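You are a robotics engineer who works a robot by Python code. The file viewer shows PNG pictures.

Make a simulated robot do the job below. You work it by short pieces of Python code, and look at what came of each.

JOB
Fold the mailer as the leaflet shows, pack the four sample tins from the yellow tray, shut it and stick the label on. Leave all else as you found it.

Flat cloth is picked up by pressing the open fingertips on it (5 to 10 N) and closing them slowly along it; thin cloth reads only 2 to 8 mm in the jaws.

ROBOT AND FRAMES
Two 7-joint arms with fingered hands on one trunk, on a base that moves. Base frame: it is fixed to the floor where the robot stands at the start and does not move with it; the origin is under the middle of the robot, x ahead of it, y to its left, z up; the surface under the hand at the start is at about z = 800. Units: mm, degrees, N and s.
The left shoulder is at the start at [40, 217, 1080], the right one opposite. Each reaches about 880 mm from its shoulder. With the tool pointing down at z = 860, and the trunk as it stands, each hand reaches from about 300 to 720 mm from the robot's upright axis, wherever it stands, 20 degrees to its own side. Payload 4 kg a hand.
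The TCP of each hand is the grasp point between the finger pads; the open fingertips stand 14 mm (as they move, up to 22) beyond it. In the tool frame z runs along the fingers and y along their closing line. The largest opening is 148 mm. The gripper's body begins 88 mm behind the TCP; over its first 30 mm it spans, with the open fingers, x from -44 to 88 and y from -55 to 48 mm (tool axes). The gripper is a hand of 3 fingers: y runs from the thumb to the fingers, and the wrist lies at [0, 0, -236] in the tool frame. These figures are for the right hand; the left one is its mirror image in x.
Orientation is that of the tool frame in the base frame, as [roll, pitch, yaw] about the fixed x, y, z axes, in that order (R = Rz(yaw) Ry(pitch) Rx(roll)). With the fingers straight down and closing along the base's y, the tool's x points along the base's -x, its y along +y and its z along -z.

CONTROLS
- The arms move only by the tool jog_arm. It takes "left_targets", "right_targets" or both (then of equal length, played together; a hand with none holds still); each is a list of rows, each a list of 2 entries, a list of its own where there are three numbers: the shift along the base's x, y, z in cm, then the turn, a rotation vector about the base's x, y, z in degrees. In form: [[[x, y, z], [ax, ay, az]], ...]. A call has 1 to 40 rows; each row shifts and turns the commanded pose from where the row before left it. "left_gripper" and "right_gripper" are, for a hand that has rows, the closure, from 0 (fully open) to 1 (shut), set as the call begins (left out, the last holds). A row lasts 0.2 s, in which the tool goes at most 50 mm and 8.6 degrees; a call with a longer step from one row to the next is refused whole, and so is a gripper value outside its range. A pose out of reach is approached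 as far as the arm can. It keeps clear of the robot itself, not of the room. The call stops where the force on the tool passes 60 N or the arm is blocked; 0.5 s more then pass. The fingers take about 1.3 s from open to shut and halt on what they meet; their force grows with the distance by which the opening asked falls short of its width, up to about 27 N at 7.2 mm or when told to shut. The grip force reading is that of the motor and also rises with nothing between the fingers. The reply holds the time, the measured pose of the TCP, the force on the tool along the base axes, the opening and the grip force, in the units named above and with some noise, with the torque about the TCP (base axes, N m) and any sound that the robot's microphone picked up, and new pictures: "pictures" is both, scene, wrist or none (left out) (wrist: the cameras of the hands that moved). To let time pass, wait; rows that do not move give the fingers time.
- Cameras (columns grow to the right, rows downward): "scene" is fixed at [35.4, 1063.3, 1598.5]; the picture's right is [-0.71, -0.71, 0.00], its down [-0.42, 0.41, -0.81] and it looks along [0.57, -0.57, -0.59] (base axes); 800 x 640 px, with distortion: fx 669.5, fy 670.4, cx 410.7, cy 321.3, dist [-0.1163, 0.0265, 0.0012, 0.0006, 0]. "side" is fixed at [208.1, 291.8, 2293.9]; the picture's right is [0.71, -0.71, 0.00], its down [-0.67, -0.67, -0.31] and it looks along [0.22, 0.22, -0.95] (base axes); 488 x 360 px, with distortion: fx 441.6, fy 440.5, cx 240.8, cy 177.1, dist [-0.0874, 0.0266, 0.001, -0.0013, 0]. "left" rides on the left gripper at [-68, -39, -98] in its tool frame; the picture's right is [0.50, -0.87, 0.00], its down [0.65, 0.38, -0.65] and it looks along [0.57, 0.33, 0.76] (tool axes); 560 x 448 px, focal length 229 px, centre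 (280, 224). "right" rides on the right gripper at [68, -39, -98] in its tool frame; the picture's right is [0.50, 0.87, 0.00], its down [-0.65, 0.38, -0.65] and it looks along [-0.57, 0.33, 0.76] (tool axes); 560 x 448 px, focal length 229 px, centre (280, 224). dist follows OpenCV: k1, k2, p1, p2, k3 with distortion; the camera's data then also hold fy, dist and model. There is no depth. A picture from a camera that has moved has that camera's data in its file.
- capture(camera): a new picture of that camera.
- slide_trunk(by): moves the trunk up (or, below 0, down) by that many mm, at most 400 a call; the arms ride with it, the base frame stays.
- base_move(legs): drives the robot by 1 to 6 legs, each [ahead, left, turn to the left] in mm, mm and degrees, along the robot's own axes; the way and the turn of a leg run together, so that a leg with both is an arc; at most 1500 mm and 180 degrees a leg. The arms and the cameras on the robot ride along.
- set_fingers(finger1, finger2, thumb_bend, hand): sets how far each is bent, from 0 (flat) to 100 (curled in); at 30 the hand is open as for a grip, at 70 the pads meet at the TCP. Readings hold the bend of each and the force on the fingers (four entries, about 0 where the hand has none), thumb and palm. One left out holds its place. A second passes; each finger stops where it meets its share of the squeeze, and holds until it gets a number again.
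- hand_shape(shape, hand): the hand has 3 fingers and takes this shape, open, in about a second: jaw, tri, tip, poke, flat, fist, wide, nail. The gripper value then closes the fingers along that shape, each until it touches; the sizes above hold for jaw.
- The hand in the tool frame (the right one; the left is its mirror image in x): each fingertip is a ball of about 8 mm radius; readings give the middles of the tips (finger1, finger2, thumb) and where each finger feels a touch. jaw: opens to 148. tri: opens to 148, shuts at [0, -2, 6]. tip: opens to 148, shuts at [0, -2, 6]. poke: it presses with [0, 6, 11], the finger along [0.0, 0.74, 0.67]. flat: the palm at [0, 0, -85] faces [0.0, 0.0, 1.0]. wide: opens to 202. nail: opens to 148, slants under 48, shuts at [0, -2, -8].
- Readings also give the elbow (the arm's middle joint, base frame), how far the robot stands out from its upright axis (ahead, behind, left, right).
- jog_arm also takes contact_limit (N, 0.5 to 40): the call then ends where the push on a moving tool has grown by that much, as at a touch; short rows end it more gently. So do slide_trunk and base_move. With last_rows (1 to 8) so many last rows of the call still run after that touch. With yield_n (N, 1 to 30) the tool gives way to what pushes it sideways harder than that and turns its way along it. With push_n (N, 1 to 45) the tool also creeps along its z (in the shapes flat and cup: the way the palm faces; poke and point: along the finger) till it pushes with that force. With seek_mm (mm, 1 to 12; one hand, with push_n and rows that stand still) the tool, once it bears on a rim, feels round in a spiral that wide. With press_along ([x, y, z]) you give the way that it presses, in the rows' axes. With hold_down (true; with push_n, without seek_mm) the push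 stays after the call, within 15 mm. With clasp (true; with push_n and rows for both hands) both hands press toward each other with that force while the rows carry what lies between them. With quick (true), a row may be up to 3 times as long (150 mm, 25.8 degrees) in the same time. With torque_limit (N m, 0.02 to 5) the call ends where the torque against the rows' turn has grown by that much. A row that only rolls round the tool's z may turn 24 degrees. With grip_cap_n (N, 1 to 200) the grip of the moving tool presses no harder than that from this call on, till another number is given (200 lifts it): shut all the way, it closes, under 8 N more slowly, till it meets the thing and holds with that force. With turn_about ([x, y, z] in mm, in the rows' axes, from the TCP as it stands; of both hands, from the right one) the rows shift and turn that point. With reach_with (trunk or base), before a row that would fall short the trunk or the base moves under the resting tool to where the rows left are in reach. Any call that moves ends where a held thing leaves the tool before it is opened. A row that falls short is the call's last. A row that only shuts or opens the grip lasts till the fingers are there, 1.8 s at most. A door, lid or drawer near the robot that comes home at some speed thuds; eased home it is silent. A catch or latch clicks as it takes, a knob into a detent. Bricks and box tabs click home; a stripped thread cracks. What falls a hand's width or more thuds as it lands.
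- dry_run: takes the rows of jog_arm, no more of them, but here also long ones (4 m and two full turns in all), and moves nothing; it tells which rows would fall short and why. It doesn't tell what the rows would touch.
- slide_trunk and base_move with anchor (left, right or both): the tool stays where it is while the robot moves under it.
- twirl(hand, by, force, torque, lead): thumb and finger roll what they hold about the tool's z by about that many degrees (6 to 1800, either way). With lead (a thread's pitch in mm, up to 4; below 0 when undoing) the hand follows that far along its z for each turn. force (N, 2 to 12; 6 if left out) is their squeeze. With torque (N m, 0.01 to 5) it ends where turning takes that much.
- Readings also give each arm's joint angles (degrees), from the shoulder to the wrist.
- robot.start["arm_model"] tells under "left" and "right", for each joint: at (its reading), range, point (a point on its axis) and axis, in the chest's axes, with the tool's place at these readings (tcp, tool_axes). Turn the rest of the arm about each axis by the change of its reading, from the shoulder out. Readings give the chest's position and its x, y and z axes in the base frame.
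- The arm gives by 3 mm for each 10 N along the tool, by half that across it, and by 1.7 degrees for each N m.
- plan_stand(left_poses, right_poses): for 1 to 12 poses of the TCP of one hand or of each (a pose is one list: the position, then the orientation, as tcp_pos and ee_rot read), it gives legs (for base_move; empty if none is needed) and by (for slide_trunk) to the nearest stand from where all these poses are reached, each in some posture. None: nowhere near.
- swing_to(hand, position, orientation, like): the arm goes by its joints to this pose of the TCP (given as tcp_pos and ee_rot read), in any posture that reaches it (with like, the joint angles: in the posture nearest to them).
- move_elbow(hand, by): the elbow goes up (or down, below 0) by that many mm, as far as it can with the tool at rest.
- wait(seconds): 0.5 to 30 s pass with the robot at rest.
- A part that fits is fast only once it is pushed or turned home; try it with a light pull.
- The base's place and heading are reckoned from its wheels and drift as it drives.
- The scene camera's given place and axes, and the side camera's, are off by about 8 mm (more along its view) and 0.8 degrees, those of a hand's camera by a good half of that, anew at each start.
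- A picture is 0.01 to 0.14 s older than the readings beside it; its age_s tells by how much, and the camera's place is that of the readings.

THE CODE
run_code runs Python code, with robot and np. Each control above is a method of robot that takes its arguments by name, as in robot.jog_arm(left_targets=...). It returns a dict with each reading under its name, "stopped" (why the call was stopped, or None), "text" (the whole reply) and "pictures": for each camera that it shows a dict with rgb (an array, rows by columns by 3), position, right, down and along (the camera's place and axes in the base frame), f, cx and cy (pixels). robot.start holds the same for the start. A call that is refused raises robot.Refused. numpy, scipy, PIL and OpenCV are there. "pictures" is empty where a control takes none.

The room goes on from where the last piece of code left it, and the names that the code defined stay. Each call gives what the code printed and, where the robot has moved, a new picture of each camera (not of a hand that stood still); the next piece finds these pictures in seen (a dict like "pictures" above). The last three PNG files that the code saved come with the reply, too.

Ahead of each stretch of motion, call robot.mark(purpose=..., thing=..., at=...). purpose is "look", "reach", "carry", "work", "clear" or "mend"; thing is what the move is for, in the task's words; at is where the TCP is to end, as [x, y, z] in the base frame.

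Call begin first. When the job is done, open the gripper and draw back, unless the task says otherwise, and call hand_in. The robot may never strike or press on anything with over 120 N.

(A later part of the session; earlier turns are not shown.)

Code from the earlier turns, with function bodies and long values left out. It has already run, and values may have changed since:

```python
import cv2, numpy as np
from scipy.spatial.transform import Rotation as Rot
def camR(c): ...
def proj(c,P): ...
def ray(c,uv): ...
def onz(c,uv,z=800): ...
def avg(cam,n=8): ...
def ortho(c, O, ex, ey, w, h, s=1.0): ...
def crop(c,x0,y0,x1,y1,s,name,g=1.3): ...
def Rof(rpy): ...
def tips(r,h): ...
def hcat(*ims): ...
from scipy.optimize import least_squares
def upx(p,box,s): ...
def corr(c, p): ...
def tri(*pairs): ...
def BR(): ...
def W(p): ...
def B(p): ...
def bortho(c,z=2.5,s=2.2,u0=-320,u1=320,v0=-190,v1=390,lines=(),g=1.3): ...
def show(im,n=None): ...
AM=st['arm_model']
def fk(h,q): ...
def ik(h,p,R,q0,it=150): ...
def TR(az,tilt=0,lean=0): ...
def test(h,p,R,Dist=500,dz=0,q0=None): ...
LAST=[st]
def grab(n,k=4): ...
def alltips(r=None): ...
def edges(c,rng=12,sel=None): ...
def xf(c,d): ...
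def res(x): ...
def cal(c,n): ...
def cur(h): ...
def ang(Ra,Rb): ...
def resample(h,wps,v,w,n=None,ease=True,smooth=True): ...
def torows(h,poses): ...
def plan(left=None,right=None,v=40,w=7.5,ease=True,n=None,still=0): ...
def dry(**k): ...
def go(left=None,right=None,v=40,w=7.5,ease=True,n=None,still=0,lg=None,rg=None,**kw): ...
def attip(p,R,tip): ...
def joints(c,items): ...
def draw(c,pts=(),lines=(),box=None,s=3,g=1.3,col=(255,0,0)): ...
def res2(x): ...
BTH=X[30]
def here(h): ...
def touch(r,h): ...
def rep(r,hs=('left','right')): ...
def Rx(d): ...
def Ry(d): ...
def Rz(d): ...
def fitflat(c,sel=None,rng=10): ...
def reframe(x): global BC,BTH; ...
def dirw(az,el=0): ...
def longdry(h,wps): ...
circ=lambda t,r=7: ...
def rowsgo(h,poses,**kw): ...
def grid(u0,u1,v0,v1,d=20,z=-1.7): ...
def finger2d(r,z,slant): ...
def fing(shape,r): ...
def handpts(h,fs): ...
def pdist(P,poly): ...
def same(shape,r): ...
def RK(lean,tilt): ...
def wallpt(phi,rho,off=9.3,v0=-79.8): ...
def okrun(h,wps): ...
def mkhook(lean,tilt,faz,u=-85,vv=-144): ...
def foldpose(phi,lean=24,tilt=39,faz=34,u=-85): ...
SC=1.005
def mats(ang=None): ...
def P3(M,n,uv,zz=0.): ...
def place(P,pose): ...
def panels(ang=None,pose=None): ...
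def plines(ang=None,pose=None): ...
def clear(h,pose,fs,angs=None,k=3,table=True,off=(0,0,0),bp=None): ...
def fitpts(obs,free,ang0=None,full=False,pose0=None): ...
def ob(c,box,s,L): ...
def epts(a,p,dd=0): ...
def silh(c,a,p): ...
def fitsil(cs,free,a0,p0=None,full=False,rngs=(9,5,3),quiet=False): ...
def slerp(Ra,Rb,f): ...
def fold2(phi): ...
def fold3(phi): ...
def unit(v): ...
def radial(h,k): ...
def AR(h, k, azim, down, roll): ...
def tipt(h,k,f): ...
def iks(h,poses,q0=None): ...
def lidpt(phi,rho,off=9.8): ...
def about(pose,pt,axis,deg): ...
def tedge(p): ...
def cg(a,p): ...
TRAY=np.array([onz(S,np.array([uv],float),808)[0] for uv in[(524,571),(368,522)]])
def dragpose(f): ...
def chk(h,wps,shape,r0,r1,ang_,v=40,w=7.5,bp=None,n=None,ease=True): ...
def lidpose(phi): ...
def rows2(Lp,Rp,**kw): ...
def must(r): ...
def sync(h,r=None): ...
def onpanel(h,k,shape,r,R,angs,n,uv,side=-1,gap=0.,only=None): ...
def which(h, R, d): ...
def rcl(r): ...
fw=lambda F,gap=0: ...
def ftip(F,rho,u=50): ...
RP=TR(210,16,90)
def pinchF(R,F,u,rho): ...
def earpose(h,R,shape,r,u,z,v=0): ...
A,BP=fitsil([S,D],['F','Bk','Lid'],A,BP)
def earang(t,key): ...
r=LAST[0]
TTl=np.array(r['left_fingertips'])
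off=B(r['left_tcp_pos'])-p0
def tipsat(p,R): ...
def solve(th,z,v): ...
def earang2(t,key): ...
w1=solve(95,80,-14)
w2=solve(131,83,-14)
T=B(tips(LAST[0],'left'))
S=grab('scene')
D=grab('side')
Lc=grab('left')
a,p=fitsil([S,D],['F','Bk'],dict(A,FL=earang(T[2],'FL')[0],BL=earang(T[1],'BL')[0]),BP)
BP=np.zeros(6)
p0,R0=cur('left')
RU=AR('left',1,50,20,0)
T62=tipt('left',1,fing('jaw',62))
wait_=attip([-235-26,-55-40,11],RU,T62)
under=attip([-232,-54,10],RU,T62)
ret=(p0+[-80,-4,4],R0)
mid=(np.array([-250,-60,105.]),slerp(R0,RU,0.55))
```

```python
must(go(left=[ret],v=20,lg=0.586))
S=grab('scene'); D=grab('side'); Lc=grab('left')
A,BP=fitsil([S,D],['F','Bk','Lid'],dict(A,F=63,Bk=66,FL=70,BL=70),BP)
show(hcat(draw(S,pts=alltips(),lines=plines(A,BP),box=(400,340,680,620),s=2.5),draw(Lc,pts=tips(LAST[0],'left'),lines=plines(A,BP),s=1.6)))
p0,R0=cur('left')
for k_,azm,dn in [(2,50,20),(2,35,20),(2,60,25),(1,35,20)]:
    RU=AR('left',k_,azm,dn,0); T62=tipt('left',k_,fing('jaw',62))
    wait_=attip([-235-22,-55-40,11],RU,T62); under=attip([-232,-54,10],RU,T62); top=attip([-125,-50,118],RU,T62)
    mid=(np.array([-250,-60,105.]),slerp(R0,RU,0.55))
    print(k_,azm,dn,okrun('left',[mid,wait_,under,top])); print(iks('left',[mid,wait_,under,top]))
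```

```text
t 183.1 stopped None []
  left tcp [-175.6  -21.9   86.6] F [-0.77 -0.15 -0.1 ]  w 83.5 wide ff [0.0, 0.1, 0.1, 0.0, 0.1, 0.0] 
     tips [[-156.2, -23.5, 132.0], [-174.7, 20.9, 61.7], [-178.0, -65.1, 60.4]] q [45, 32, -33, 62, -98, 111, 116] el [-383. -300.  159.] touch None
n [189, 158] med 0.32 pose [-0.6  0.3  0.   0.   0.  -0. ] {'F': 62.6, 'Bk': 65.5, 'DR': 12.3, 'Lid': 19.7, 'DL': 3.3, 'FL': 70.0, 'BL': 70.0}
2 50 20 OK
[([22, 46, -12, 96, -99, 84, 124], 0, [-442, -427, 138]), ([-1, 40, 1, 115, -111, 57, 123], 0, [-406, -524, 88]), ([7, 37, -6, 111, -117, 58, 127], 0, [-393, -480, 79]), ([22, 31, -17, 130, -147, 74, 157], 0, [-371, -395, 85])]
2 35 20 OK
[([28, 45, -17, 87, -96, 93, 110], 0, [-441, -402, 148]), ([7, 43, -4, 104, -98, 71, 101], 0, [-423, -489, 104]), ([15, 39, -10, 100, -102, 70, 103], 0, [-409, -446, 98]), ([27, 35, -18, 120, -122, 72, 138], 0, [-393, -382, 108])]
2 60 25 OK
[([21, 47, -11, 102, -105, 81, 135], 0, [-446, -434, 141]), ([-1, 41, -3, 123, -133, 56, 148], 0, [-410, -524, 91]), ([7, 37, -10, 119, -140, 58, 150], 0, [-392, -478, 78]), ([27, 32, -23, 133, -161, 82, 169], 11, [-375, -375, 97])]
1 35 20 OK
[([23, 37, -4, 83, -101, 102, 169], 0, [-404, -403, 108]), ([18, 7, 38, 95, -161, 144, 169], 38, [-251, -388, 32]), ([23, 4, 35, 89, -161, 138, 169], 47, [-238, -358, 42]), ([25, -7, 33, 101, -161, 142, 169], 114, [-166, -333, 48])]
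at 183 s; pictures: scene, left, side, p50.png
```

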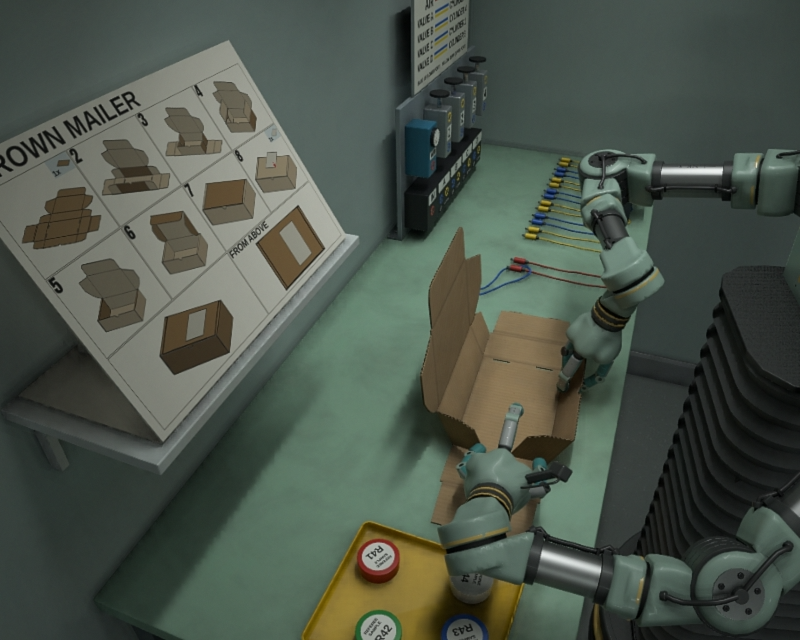

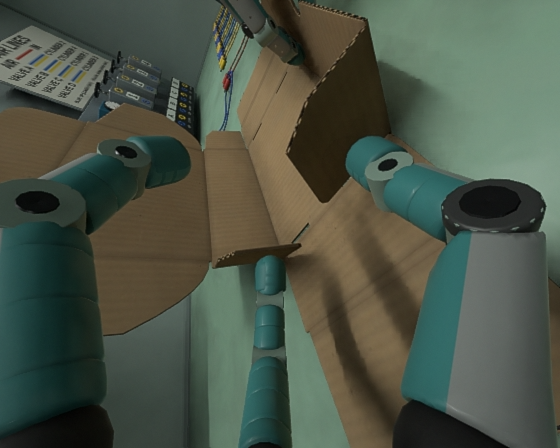

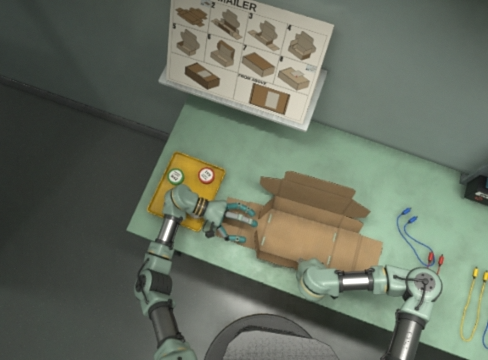

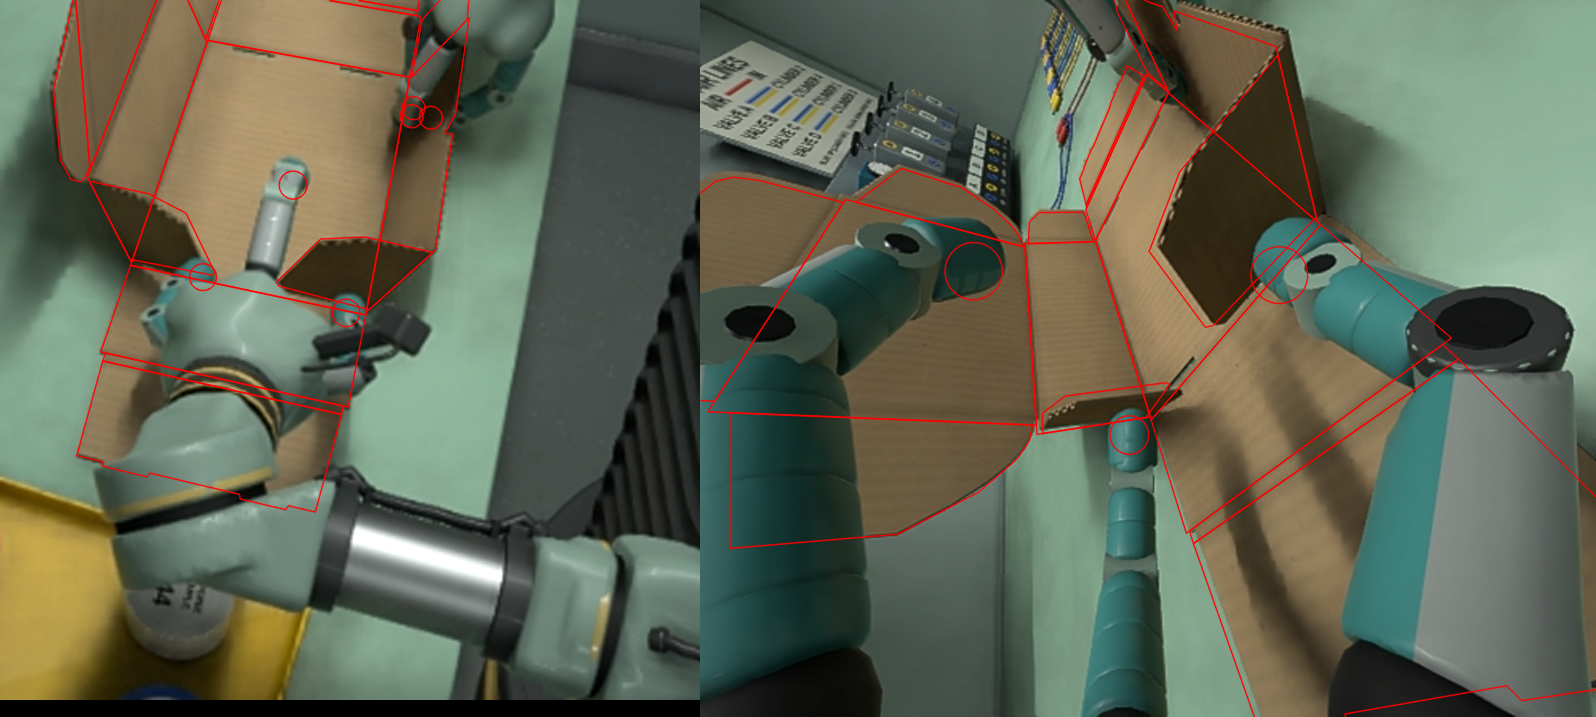

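```python
reframe([BP[0],BP[1],BP[5]]); BP=np.zeros(6); A.update(FL=68,BL=65)
print(Rx(90).round(),Ry(90).round())
def RK_(h,p,lean,yaw=0):
    s=1 if h=='left' else -1
    R0=np.c_[np.cross([0,1,0],[s,0,0]),[0,1,0],[s,0,0]].astype(float)
    return Rz(s*yaw)@Ry(s*p)@Rz(s*lean)@R0
FK=[fing('jaw',23),fing('jaw',23),fing('jaw',52)]
TA,TB,TC=[tipt('left',k,FK[k]) for k in range(3)]
def sidept(al,rho,v,s=-1,off=9.5):
    a=np.radians(al); return np.array([s*(120+rho*np.cos(a)+off*np.sin(a)),v,rho*np.sin(a)-off*np.cos(a)])
raise_=[]
for al,p_,le,yw,rho,v_ in [(11,38,30,20,139,-50),(25,30,30,15,140,-47),(45,20,30,8,141,-43),(65,8,30,0,141,-40),(88,-6,30,0,141,-38)]:
    R=RK_('left',p_,le,yw); po=attip(sidept(al,rho,v_),R,TB); raise_.append(po)
    an=dict(A,F=70,OL=al,FL=max(68,min(90,al)),BL=max(65,min(90,al)))
    print(al,po[0].round(),(po[0]+np.array([TA,TB,TC])@R.T).round().tolist(),clear('left',po,FK,an,k=5))
fin=[attip([-94,-36,z],RK_('left',p_,30,8),TA) for z,p_ in[(87,75),(45,84)]]
mid=attip([-126,-36,138],RK_('left',10,30),TA)
p0,R0=cur('left'); w0=(np.array([-270,-70,95.]),slerp(R0,raise_[0][1],0.6))
print(okrun('left',[w0]+raise_+[mid]+fin))
for x in iks('left',[w0]+raise_+[mid]+fin): print(x)
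print('shelf',B([680,530,1120]).round(),B([491,940,1120]).round(),'tray',B(TRAY).round().tolist(),'chest',B(LAST[0]['chest position']).round(),BTH)
```

```text
[[ 1.  0.  0.]
 [ 0.  0. -1.]
 [ 0.  1.  0.]] [[ 0.  0.  1.]
 [ 0.  1.  0.]
 [-1.  0.  0.]]
11 [-242.  -58.   33.] [[-235.0, -42.0, 49.0], [-258.0, -50.0, 17.0], [-204.0, -89.0, 13.0]] [('f1tip/IL', -0.5), ('f1d/IL', 0.6), ('f1m/IL', 0.9), ('f2tip/IL', 6.0), ('f2tip/RL', 6.2)]
25 [-237.  -57.   68.] [[-232.0, -42.0, 85.0], [-251.0, -47.0, 51.0], [-200.0, -90.0, 52.0]] [('f1tip/IL', -0.5), ('f1d/IL', 5.7), ('f1m/IL', 8.0), ('f2tip/IL', 12.0), ('f2tip/RL', 15.1)]
45 [-217.  -55.  112.] [[-213.0, -41.0, 130.0], [-226.0, -43.0, 93.0], [-182.0, -92.0, 101.0]] [('f1tip/IL', -0.6), ('f1d/IL', 11.4), ('f1m/IL', 16.4), ('f0tip/IL', 16.6), ('f0d/IL', 22.3)]
65 [-185.  -53.  143.] [[-183.0, -40.0, 163.0], [-188.0, -40.0, 124.0], [-154.0, -95.0, 139.0]] [('f1tip/IL', -0.6), ('f0tip/IL', 11.0), ('f1d/IL', 14.0), ('f1m/IL', 20.2), ('f0d/IL', 21.0)]
88 [-136.  -51.  160.] [[-139.0, -38.0, 180.0], [-134.0, -38.0, 141.0], [-105.0, -93.0, 164.0]] [('f1tip/IL', -0.6), ('f1d/IL', 11.1), ('f1m/IL', 16.0), ('f0tip/IL', 16.4), ('f2tip/IL', 22.5)]
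OK
([15, 46, -5, 99, -101, 81, 167], 0, [-440, -457, 128])
([9, 8, 21, 115, -161, 108, 169], 3, [-242, -438, 16])
([12, 10, 23, 113, -153, 113, 168], 0, [-256, -421, 23])
([17, 10, 24, 109, -145, 118, 168], 0, [-260, -395, 32])
([20, 7, 25, 103, -138, 122, 168], 0, [-245, -371, 38])
([20, -7, 31, 104, -140, 125, 169], 0, [-164, -360, 34])
([18, -2, 23, 107, -147, 122, 165], 0, [-191, -374, 29])
([28, 26, -16, 115, -161, 114, 169], 109, [-344, -354, 87])
([30, 29, -24, 111, -161, 108, 169], 125, [-357, -353, 97])
shelf [-74. 237. 318.] [-524.  268.  318.] tray [[-322.0, -75.0, 6.0], [-305.0, 154.0, 6.0]] chest [  49. -517.  366.] 28.70355066903903
at 183 s; pictures: scene, side
```

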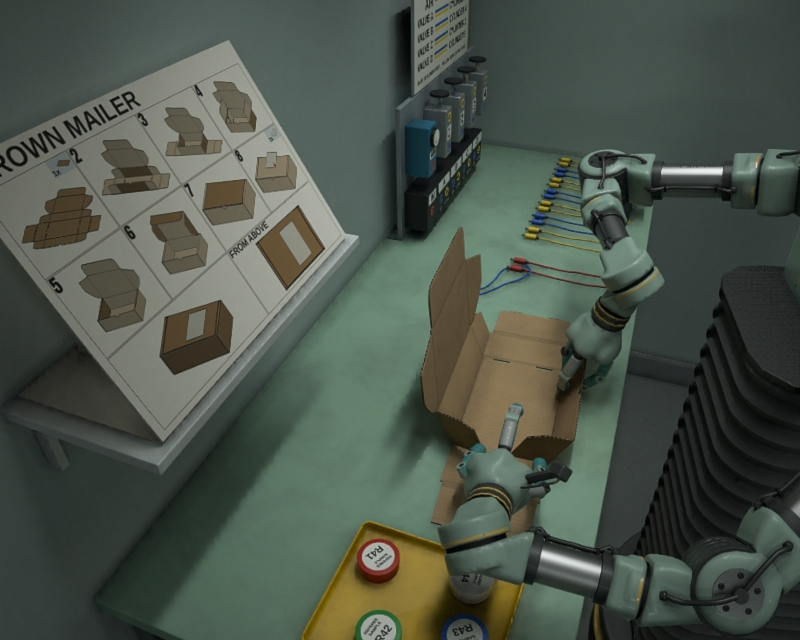

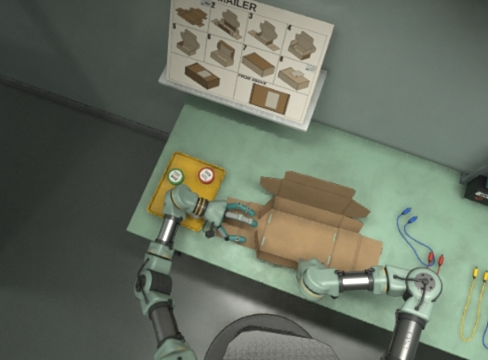

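```python
def allik(h,pose,n=60,seed=0,dch=(0,0,0)):
    r=LAST[0]; Cx=np.array(r['chest axes']).T; ch=np.array(r['chest position'])+BR()@np.array(dch,float); lo,hi=np.array(AM[h]['range']).T; rg=np.random.default_rng(seed); out=[]
    for i in range(n):
        q0=lo+(hi-lo)*rg.uniform(.15,.85,7); q,e=ik(h,Cx.T@(W(pose[0])-ch),Cx.T@BR()@pose[1],q0,80)
        if e<1: out.append((round(float(np.minimum(q-lo,hi-q).min())),q.round().astype(int).tolist(),B(Cx@fk(h,q)[2][3]+ch).round().astype(int).tolist()))
    return sorted(out,key=lambda x:(np.sign(x[1][5]),x[2][2]))
for nm,po in [('start',raise_[0]),('top',raise_[-1]),('fin0',fin[0]),('fin1',fin[1])]:
    print(nm); o=allik('left',po,50)
    for x in o[::max(1,len(o)//12)]: print('  ',x)
rows=torows('left',[w0]+raise_+[mid]+fin)[0]; print(robot.dry_run(left_targets=rows)['text'][:600])
```

```text
start
   (29, [10, 6, 23, 115, 88, -112, 59], [-231, -431, 15])
   (29, [6, 23, 7, 115, 84, -87, 61], [-320, -473, 36])
   (3, [29, -18, 55, 115, 98, -161, 63], [-104, -312, 67])
   (29, [49, 67, -80, 115, 38, -18, 106], [-509, -432, 260])
   (29, [57, 68, -91, 115, 25, -16, 121], [-511, -422, 276])
   (3, [79, 65, -119, 115, -18, -16, 169], [-510, -390, 318])
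   (8, [90, 61, -136, 115, -37, -21, -164], [-503, -366, 347])
   (5, [5, 25, 5, 115, -145, 84, -167], [-333, -477, 42])
   (10, [5, 29, 2, 115, -142, 78, -162], [-353, -482, 52])
   (11, [51, 67, -84, 115, -153, 17, -79], [-510, -429, 265])
   (3, [57, 68, -91, 115, -161, 16, -69], [-511, -422, 275])
   (3, [81, -20, 122, 115, 86, 148, 41], [-118, -157, 294])
   (9, [92, -11, 138, 115, 90, 126, 42], [-171, -147, 356])
top
   (31, [14, 8, 14, 104, 124, -96, 62], [-241, -405, 25])
   (39, [13, 18, 4, 104, 125, -79, 53], [-297, -425, 35])
   (11, [24, -12, 38, 104, 132, -138, 84], [-137, -338, 46])
   (5, [29, -17, 47, 104, 143, -159, 99], [-112, -313, 65])
   (3, [44, 57, -70, 104, -161, -33, -29], [-481, -397, 216])
   (3, [44, 57, -71, 104, -161, -33, -29], [-481, -396, 217])
   (5, [45, 58, -72, 104, -159, -34, -30], [-482, -395, 220])
   (28, [61, 59, -94, 104, -136, -38, -48], [-489, -371, 260])
   (37, [68, 58, -104, 104, -127, -42, -53], [-488, -359, 279])
   (34, [74, 57, -113, 104, -119, -46, -57], [-487, -347, 296])
   (13, [30, 53, -48, 104, -27, 34, 159], [-462, -418, 169])
   (40, [49, 58, -77, 104, 10, 34, 127], [-485, -389, 230])
   (39, [59, 59, -91, 105, 22, 37, 115], [-488, -375, 255])
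   (40, [62, 59, -95, 104, 26, 39, 112], [-489, -370, 263])
   (19, [84, 54, -128, 104, 45, 54, 89], [-479, -324, 325])
fin0
   (3, [26, 1, -16, 127, 86, -161, 102], [-194, -331, 50])
   (5, [26, 3, -18, 127, 86, -159, 103], [-206, -329, 53])
   (5, [26, 3, -18, 127, 86, -159, 103], [-208, -328, 53])
   (14, [29, 10, -24, 127, 85, -150, 105], [-249, -323, 64])
   (17, [38, 24, -41, 127, 81, -131, 110], [-331, -305, 113])
   (17, [54, 35, -64, 127, 77, -109, 116], [-393, -280, 196])
   (17, [64, 38, -76, 127, 74, -100, 119], [-408, -267, 240])
   (17, [73, 39, -88, 127, 72, -91, 122], [-415, -256, 281])
   (17, [75, 39, -91, 127, 71, -89, 123], [-415, -254, 291])
   (17, [89, 37, -108, 127, 66, -77, 129], [-409, -237, 354])
   (17, [95, 35, -115, 127, 64, -72, 131], [-401, -231, 381])
   (3, [77, 39, -92, 127, -161, 88, -109], [-415, -252, 296])
   (3, [77, 39, -92, 127, -161, 88, -109], [-415, -252, 297])
   (3, [77, 39, -92, 127, -161, 88, -109], [-415, -252, 297])
   (3, [77, 39, -92, 127, -161, 88, -109], [-415, -252, 298])
   (7, [108, 27, -134, 127, -157, 58, -68], [-362, -215, 453])
   (7, [110, 26, -137, 127, -157, 56, -64], [-354, -212, 463])
fin1
   (13, [22, -1, -20, 123, 65, -151, 87], [-176, -350, 39])
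   (13, [23, 3, -24, 123, 68, -151, 91], [-197, -345, 42])
   (8, [18, -15, -8, 123, 47, -147, 62], [-88, -362, 43])
   (3, [18, -20, -4, 123, 41, -144, 54], [-63, -363, 49])
   (3, [18, -20, -4, 123, 41, -144, 54], [-62, -363, 50])
   (3, [18, -20, -4, 123, 41, -144, 54], [-62, -363, 50])
   (3, [18, -20, -4, 123, 41, -144, 54], [-62, -364, 50])
   (21, [33, 17, -40, 123, 74, -140, 106], [-289, -318, 81])
   (21, [43, 27, -56, 123, 75, -127, 113], [-343, -292, 133])
   (21, [64, 33, -82, 123, 72, -107, 122], [-384, -251, 229])
   (21, [72, 34, -93, 123, 71, -99, 125], [-387, -237, 268])
   (21, [72, 34, -93, 123, 71, -99, 125], [-387, -237, 269])
   (21, [86, 31, -110, 123, 68, -87, 131], [-379, -216, 331])
   (21, [90, 30, -116, 123, 66, -82, 134], [-371, -208, 355])
   (9, [18, -14, -9, 123, 109, 148, 124], [-96, -361, 41])
   (5, [18, -18, -5, 123, 107, 145, 121], [-71, -363, 47])
   (3, [38, 23, -48, 123, 156, 134, -169], [-319, -304, 107])
   (3, [90, 30, -116, 123, -161, 82, -94], [-371, -208, 355])
   (3, [90, 29, -116, 123, -161, 82, -94], [-371, -208, 356])
   (3, [90, 29, -116, 123, -161, 82, -94], [-371, -208, 356])
   (6, [100, 24, -130, 123, -158, 71, -79], [-342, -193, 409])
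   (6, [101, 23, -131, 123, -158, 70, -77], [-337, -192, 416])
every row is in reach
left fingertips at the last pose, as now bent (base frame): [[454.0, 403.0, 856.0], [403.0, 472.0, 847.0], [379.0, 396.0, 814.0]]
at 183 s; pictures: scene, side
```

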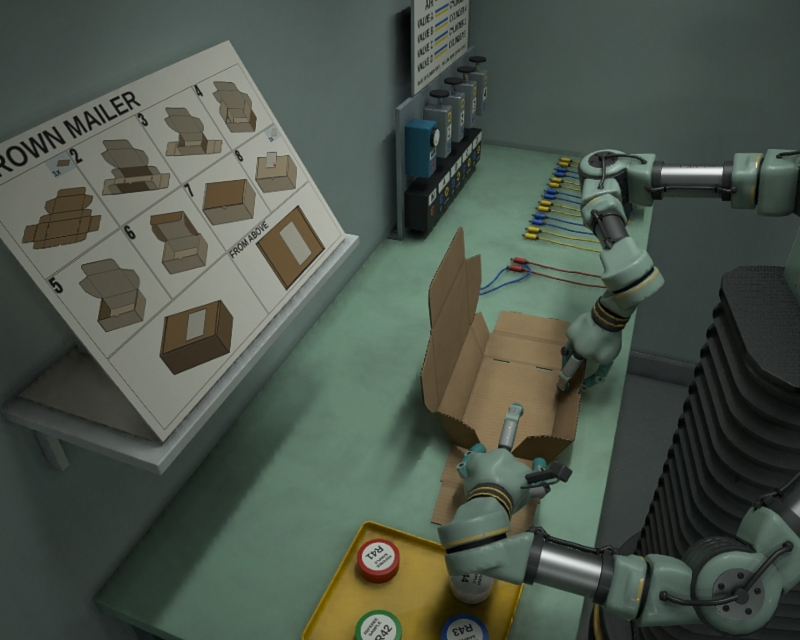

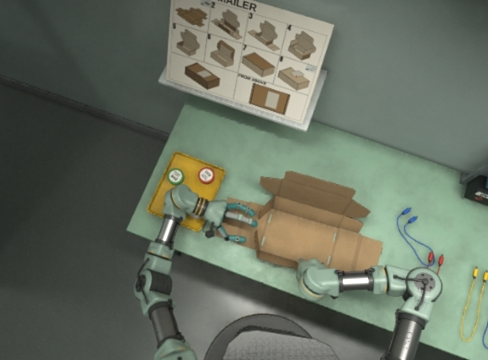

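```python
def fkb(h,q):
    r=LAST[0]; Cx=np.array(r['chest axes']).T; ch=np.array(r['chest position']); p,R,pts,_=fk(h,q)
    return B(Cx@p+ch),BR().T@Cx@R,B(pts@Cx.T+ch)
def swingsim(h,q1,fs,angs,n=12):
    q0=np.array(LAST[0][h+'_joint angles'],float)
    for t in np.linspace(0,1,n+1):
        p,R,pts=fkb(h,q0+(np.array(q1)-q0)*t); print(round(t,2),p.round(),'axis',R[:,2].round(2),'el',pts[3].round(),'wr',pts[5].round(),clear(h,(p,R),fs,angs,k=1))
Rs=RK_('left',38,30,20)
wt=attip([-258-30,-50-62,50],Rs,TB)
for q0 in ([20,45,-25,115,75,-55,75],[35,58,-55,115,60,-35,90]):
    q1=iks('left',[wt],q0)[0]; print(q1)
    swingsim('left',q1[0],same('jaw',50),A)
    for x in iks('left',raise_+[mid]+fin,q1[0]): print(x)
```

```text
([-4, 63, -12, 125, 78, -41, 69], 0, [-490, -544, 194])
0.0 [-172.  -25.   90.] axis [ 0.96 -0.02 -0.28] el [-381. -299.  159.] wr [-399.  -20.  155.] [('f1tip/BL', 19.0)]
0.08 [-174.  -15.  118.] axis [ 0.98  0.12 -0.13] el [-393. -322.  150.] wr [-406.  -43.  148.] [('f2tip/FL', 15.5)]
0.17 [-185.   -6.  152.] axis [0.97 0.25 0.03] el [-404. -345.  142.] wr [-412.  -66.  144.] [('f2tip/FL', 33.0)]
0.25 [-205.    2.  186.] axis [0.9  0.39 0.19] el [-415. -369.  138.] wr [-417.  -89.  141.] [('f1tip/DL', 66.0)]
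0.33 [-232.    9.  214.] axis [0.8  0.52 0.31] el [-425. -392.  135.] wr [-420. -113.  141.] [('wrist/table', 84.5)]
0.42 [-265.   15.  233.] axis [0.66 0.64 0.39] el [-434. -415.  135.] wr [-422. -136.  143.] [('wrist/table', 86.2)]
0.5 [-297.   19.  239.] axis [0.53 0.75 0.4 ] el [-444. -437.  138.] wr [-422. -159.  146.] [('wrist/table', 89.7)]
0.58 [-324.   19.  231.] axis [0.4  0.85 0.34] el [-452. -459.  142.] wr [-419. -181.  151.] [('wrist/table', 94.8)]
0.67 [-341.   15.  209.] axis [0.32 0.92 0.22] el [-461. -479.  149.] wr [-416. -203.  158.] [('wrist/table', 101.4)]
0.75 [-344.    2.  177.] axis [0.28 0.96 0.05] el [-469. -497.  158.] wr [-410. -224.  165.] [('wrist/table', 109.1)]
0.83 [-332.  -23.  138.] axis [ 0.3   0.94 -0.15] el [-476. -514.  169.] wr [-402. -245.  174.] [('f1p/table', 102.7)]
0.92 [-307.  -62.  100.] axis [ 0.37  0.86 -0.35] el [-483. -530.  181.] wr [-393. -265.  183.] [('f1tip/table', 65.4)]
1.0 [-273. -118.   69.] axis [ 0.47  0.71 -0.53] el [-490. -543.  194.] wr [-383. -285.  193.] [('f1tip/table', 32.5)]
([10, 51, -22, 115, 75, -48, 69], 0, [-450, -484, 135])
([12, 54, -23, 113, 94, -42, 54], 0, [-465, -481, 155])
([16, 53, -22, 109, 116, -46, 41], 0, [-463, -467, 154])
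([19, 47, -21, 103, 134, -55, 34], 0, [-440, -442, 132])
([16, 38, -19, 104, 138, -51, 32], 0, [-398, -438, 92])
([20, 43, -28, 107, 122, -48, 37], 0, [-422, -428, 116])
([55, 35, -64, 127, 77, -109, 116], 0, [-394, -279, 198])
([55, 31, -71, 123, 74, -116, 118], 0, [-372, -268, 186])
([22, 78, -52, 125, 55, -19, 88], 0, [-524, -509, 281])
0.0 [-172.  -25.   90.] axis [ 0.96 -0.02 -0.28] el [-381. -299.  159.] wr [-399.  -20.  155.] [('f1tip/BL', 19.0)]
0.08 [-176.  -21.  112.] axis [ 0.98  0.07 -0.2 ] el [-399. -318.  160.] wr [-407.  -38.  158.] [('f2tip/FL', 22.9)]
0.17 [-181.  -18.  138.] axis [ 0.98  0.17 -0.1 ] el [-416. -337.  163.] wr [-412.  -57.  161.] [('f2tip/FL', 26.4)]
0.25 [-188.  -16.  163.] axis [ 0.97  0.26 -0.  ] el [-432. -356.  167.] wr [-416.  -77.  164.] [('f2tip/FL', 43.7)]
0.33 [-198.  -14.  187.] axis [0.93 0.35 0.09] el [-447. -375.  173.] wr [-417.  -98.  166.] [('f2tip/FL', 66.0)]
0.42 [-210.  -12.  205.] axis [0.88 0.45 0.16] el [-461. -394.  181.] wr [-417. -119.  168.] [('f1tip/DL', 85.2)]
0.5 [-225.  -10.  215.] axis [0.81 0.56 0.19] el [-473. -413.  191.] wr [-415. -141.  169.] [('f1tip/DL', 98.6)]
0.58 [-240.   -9.  214.] axis [0.73 0.66 0.18] el [-485. -432.  202.] wr [-412. -164.  171.] [('f2m/FL', 107.4)]
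0.67 [-254.  -11.  201.] axis [0.65 0.75 0.12] el [-495. -449.  215.] wr [-408. -187.  173.] [('f2m/FL', 107.5)]
0.75 [-266.  -20.  176.] axis [ 0.58  0.81 -0.  ] el [-505. -466.  230.] wr [-403. -212.  176.] [('f2tip/FL', 98.4)]
0.83 [-273.  -40.  142.] axis [ 0.53  0.83 -0.16] el [-512. -482.  246.] wr [-397. -237.  179.] [('f2tip/FL', 89.8)]
0.92 [-275.  -73.  102.] axis [ 0.49  0.8  -0.35] el [-519. -497.  264.] wr [-391. -262.  184.] [('f1tip/table', 67.3)]
1.0 [-273. -123.   63.] axis [ 0.47  0.7  -0.54] el [-524. -511.  282.] wr [-384. -288.  190.] [('f1tip/table', 26.4)]
([29, 64, -54, 115, 59, -27, 84], 0, [-497, -456, 216])
([42, 68, -69, 113, 93, -13, 51], 0, [-511, -447, 255])
([32, 65, -51, 109, 133, -27, 20], 0, [-501, -451, 228])
([29, 57, -42, 103, 151, -41, 15], 0, [-480, -434, 192])
([24, 49, -38, 104, 157, -38, 10], 0, [-445, -427, 143])
([33, 54, -52, 107, 140, -30, 15], 0, [-466, -410, 180])
([79, 39, -95, 127, 70, -86, 124], 0, [-415, -250, 306])
([78, 33, -100, 123, 70, -94, 127], 0, [-386, -228, 293])
at 183 s; pictures: none, as the robot has not moved
```

```python
wt=attip([-258+15-30,-50-62,45],Rs,TB)
q1=iks('left',[wt],[18,60,-35,118,68,-40,82])[0]; print(q1)
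def eul(R): return Rot.from_matrix(BR()@R).as_euler('xyz',degrees=True).tolist()
assert ang(Rof(eul(Rs)),BR()@Rs)<0.1
robot.mark(purpose='reach',thing='left side wall of the mailer',at=W(wt[0]).tolist())
r=robot.swing_to(hand='left',position=W(wt[0]).tolist(),orientation=eul(Rs),like=[float(x) for x in q1[0]]); rep(r); sync('left')
must(r)
r=robot.set_fingers(finger1=61,finger2=61,thumb_bend=46,hand='left'); rep(r); print(r['left_fingertips'],r['left_bend'])
S=grab('scene'); D=grab('side'); Lc=grab('left')
A,BP=fitsil([S,D],['F','Bk','Lid'],A,BP)
show(hcat(draw(S,pts=alltips(),lines=plines(A,BP),box=(400,340,680,620),s=2.5),draw(Lc,pts=tips(LAST[0],'left'),lines=plines(A,BP),s=1.6)))
```

```text
([6, 70, -30, 126, 63, -30, 81], 0, [-508, -523, 230])
t 187.7 stopped None []
  left tcp [-256.2 -120.5   60.8] F [0.34 0.61 0.3 ]  w 83.5 wide ff [0.0, 0.1, 0.0, 0.0, 0.0, 0.0] 
     tips [[-244.1, -91.0, 98.5], [-294.2, -107.7, 31.6], [-220.2, -150.7, 41.9]] q [6, 70, -30, 127, 61, -31, 84] el [-510. -524.  230.] touch None
  right tcp [ 52.  -86.9  31.2] F [ 1.16 -2.46 12.9 ]  w 0.0 jaw ff [21.8, 0.0, 0.0, 0.0, 0.0, 0.0] 
     tips [[52.0, -95.6, 23.1], [46.0, -81.6, 27.2], [55.7, -82.6, 25.6]] q [79, 24, -100, 122, -157, 107, 132] el [328. -97. 295.] touch [(0, [51.3, -91.7, 26.2], [-0.6, 3.9, 3.1])]
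t 188.8 stopped None []
  left tcp [-256.2 -120.4   60.8] F [-0.06 -0.07  0.03] mean w 53.4 fingers ff [0.1, 0.1, 0.0, 0.1, 0.0, 0.1] 
     tips [[-250.0, -103.0, 78.1], [-274.3, -112.7, 44.1], [-219.6, -150.7, 41.6]] q [6, 70, -30, 127, 61, -31, 83] el [-510. -524.  230.] touch None
  right tcp [ 52.  -86.9  31.2] F [ 1.83 -1.06 12.51] mean w 0.0 jaw ff [21.7, 0.0, 0.1, 0.0, 0.0, 0.1] 
     tips [[52.0, -95.6, 23.1], [46.0, -81.6, 27.2], [55.7, -82.6, 25.6]] q [79, 24, -100, 122, -157, 107, 132] el [328. -97. 295.] touch [(0, [51.6, -91.7, 25.4], [-0.4, 3.9, 2.4])]
[[-20.9, 13.0, 5.9], [22.0, 12.1, 5.8], [0.1, -50.9, 6.1]] [61.0, 61.0, 46.0]
n [212, 185] med 0.2 pose [ 0.1 -0.2  0.   0.   0.   0. ] {'F': 63.0, 'Bk': 65.3, 'DR': 12.3, 'Lid': 19.9, 'DL': 3.3, 'FL': 68.0, 'BL': 65.0}
at 189 s; pictures: scene, left, side, p51.png
```

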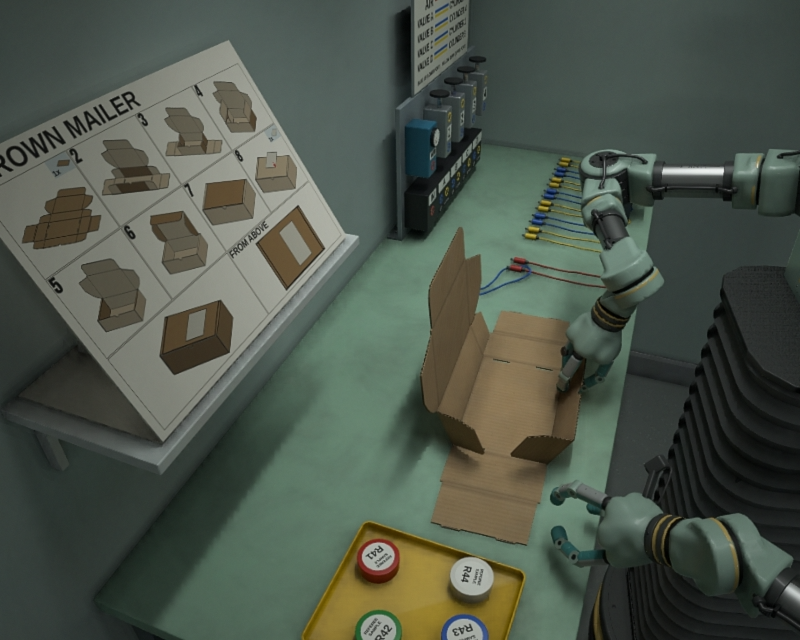

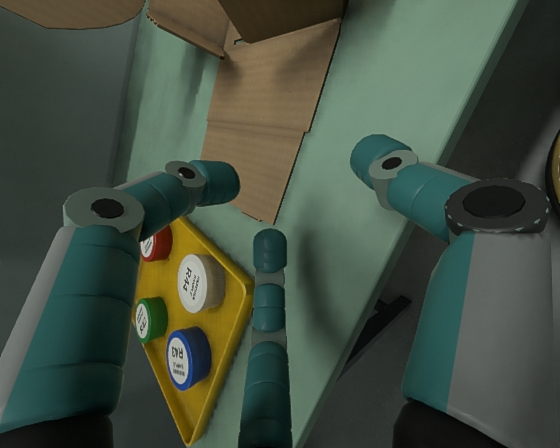

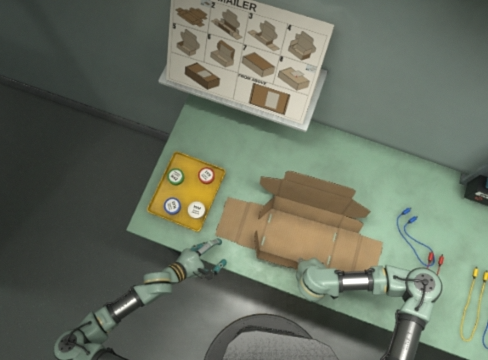

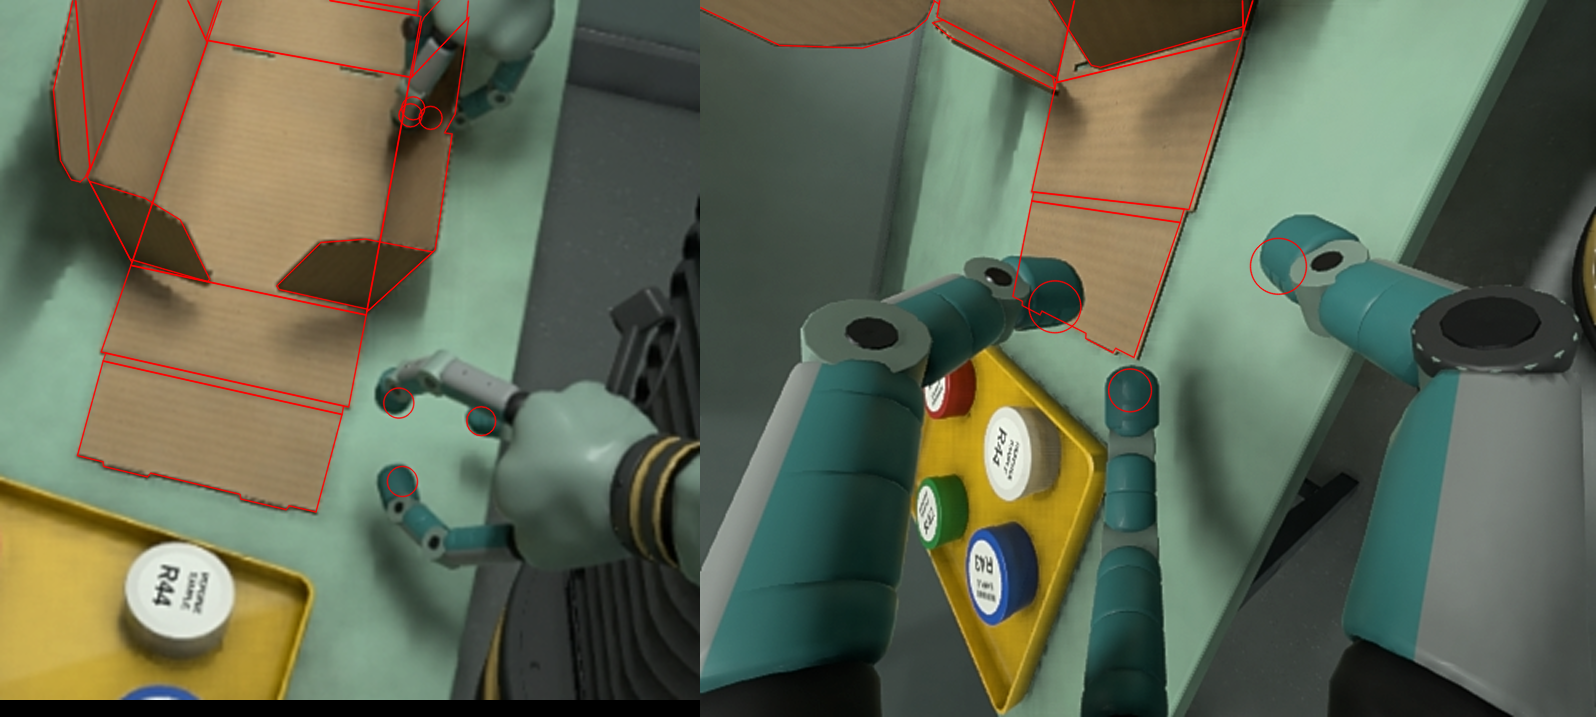

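```python
sync('right'); print(cur('right')[0], pinchF(RP,63,52,28)[0])
def tipped(pose,g,du=0): q=about(pose,[0,77,-1.7],[1,0,0],-g); return (q[0]+[du,0,0],q[1])
g0=pinchF(RP,73,52,28); tp=[tipped(g0,2,0),tipped(g0,8,8),tipped(g0,15,18)]
print([x[0].round(1) for x in tp],okrun('right',tp))
robot.mark(purpose='work',thing='tip the mailer to get under its left side wall',at=W(tp[-1][0]).tolist())
must(go(right=tp,v=10,w=4))
S=grab('scene'); D=grab('side'); Lc=grab('left')
a,p=fitsil([S,D],['F','Bk','Lid'],dict(A,F=72),[18,3,19.9,-15,0,0],full=True,rngs=(12,7,4,3))
show(hcat(draw(S,pts=alltips(),lines=plines(a,p),box=(380,300,680,620),s=2.3),draw(Lc,pts=tips(LAST[0],'left'),lines=plines(a,p),s=1.6)))
print(place(P3(mats(a),'IL',[(-273,-69.3),(-201,-73),(-273,69)]),p).round(1))
```

```text
[ 51.73 -86.17  27.48] [ 52.26 -87.96  32.29]
[array([ 52.3, -81.9,  39.2]), array([ 60.3, -76.7,  55.6]), array([ 70.3, -68.6,  73.9])] OK
t 191.3 stopped None []
  right tcp [ 73.7 -70.3  71.8] F [-0.32 -0.17 -0.4 ]  w 0.0 jaw ff [15.8, 0.0, 0.0, 0.0, 0.0, 0.0] 
     tips [[73.3, -79.5, 65.9], [65.5, -67.5, 66.6], [77.6, -68.0, 65.3]] q [82, 28, -90, 111, -134, 108, 117] el [ 352. -100.  316.] touch [(0, [73.2, -76.6, 66.9], [-0.1, 2.9, 1.0])]
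n [205, 215] med 0.21 pose [ 17.5   1.3  19.1 -13.8  -0.4   1.3] {'F': 70.5, 'Bk': 64.3, 'DR': 12.3, 'Lid': 18.3, 'DL': 3.3, 'FL': 68.0, 'BL': 65.0}
[[-255.2  -72.9   34.4]
 [-182.8  -74.7   35.6]
 [-258.3   62.1    1.2]]
at 191 s; pictures: scene, right, side, p52.png
```

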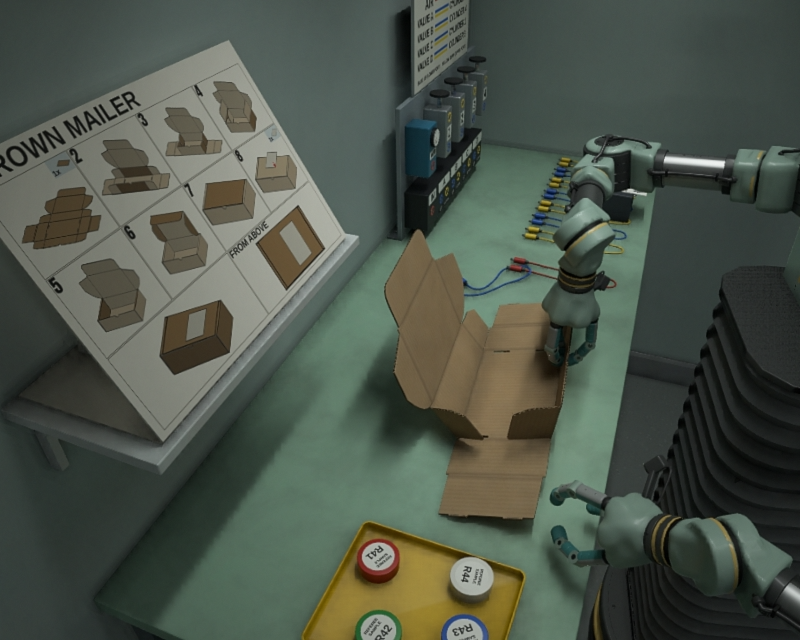

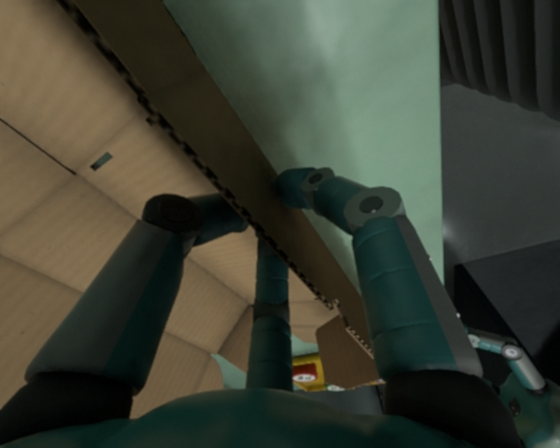

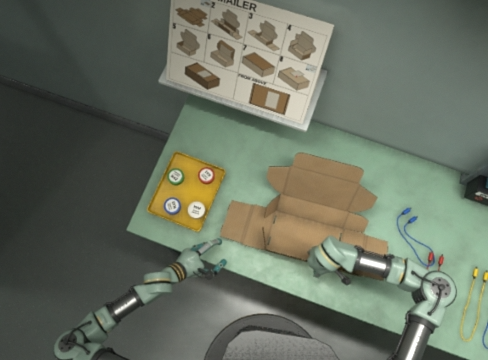

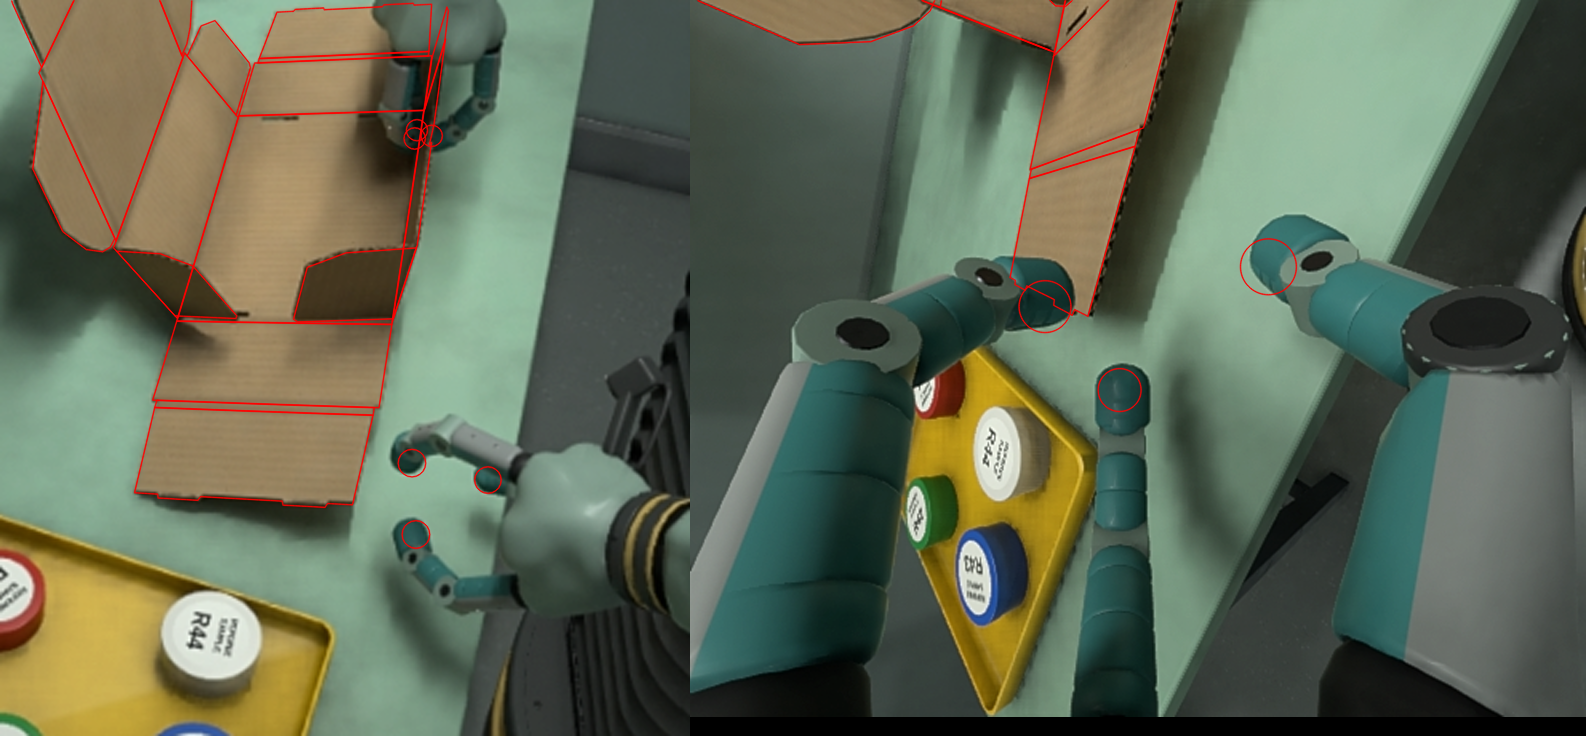

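```python
TA,TB,TC=[np.array(x) for x in LAST[0]['left_fingertips']]; FK=[fing('jaw',24.7),fing('jaw',24.7),fing('jaw',51)]
def chk2(h,wps,fs,angs,bp=None,v=10,w=4,k=4):
    out=[]
    for i,q in enumerate(resample(h,wps,v,w,ease=False)):
        c=clear(h,q,fs,angs,k=1,bp=bp)[0]; out.append((c[1],i,c[0]))
    print(h,len(out),'tightest',sorted(out)[:k])
wps=[attip([-260,-97,17],Rs,TB),attip([-240,-54,15],Rs,TB)]
chk2('left',wps,FK,a,p); print(okrun('left',wps), clear('left',wps[-1],FK,a,bp=p,k=5))
P,Rr,Nm=handpts('left',FK)
for w_ in wps:
    Q=w_[0]+P@w_[1].T; m=Q[:,2]-Rr<25; print('tray gap',(np.hypot(np.maximum(Q[m,0]+318,0),np.maximum(-75-Q[m,1],0))-Rr[m]).min().round(1))
robot.mark(purpose='reach',thing='left side wall of the mailer',at=W(wps[-1][0]).tolist())
must(go(left=wps,v=16))
S=grab('scene'); Lc=grab('left')
show(hcat(draw(S,pts=alltips(),lines=plines(a,p),box=(420,420,620,600),s=3.6),draw(Lc,pts=tips(LAST[0],'left'),lines=plines(a,p),s=1.6)))
```

```text
left 9 tightest [(3.8, 8, 'f1m/IL'), (5.6, 5, 'f0tip/IL'), (5.9, 4, 'f0tip/IL'), (5.9, 7, 'f1tip/IL')]
OK [('f1m/IL', 3.8), ('f1tip/IL', 4.4), ('f1d/IL', 4.4), ('f2tip/table', 5.5), ('f1tip/table', 8.2)]
tray gap 38.6
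tray gap 22.5
t 193.3 stopped None []
  left tcp [-222.3  -61.1   31. ] F [-0.4  0.1  0.3]  w 53.4 fingers ff [0.0, 0.0, 0.0, 0.1, 0.0, 0.1] 
     tips [[-216.0, -43.7, 48.3], [-240.1, -53.6, 14.8], [-185.7, -91.4, 11.9]] q [17, 57, -37, 118, 62, -40, 81] el [-474. -471.  167.] touch None
at 193 s; pictures: scene, left, side, p53.png
```

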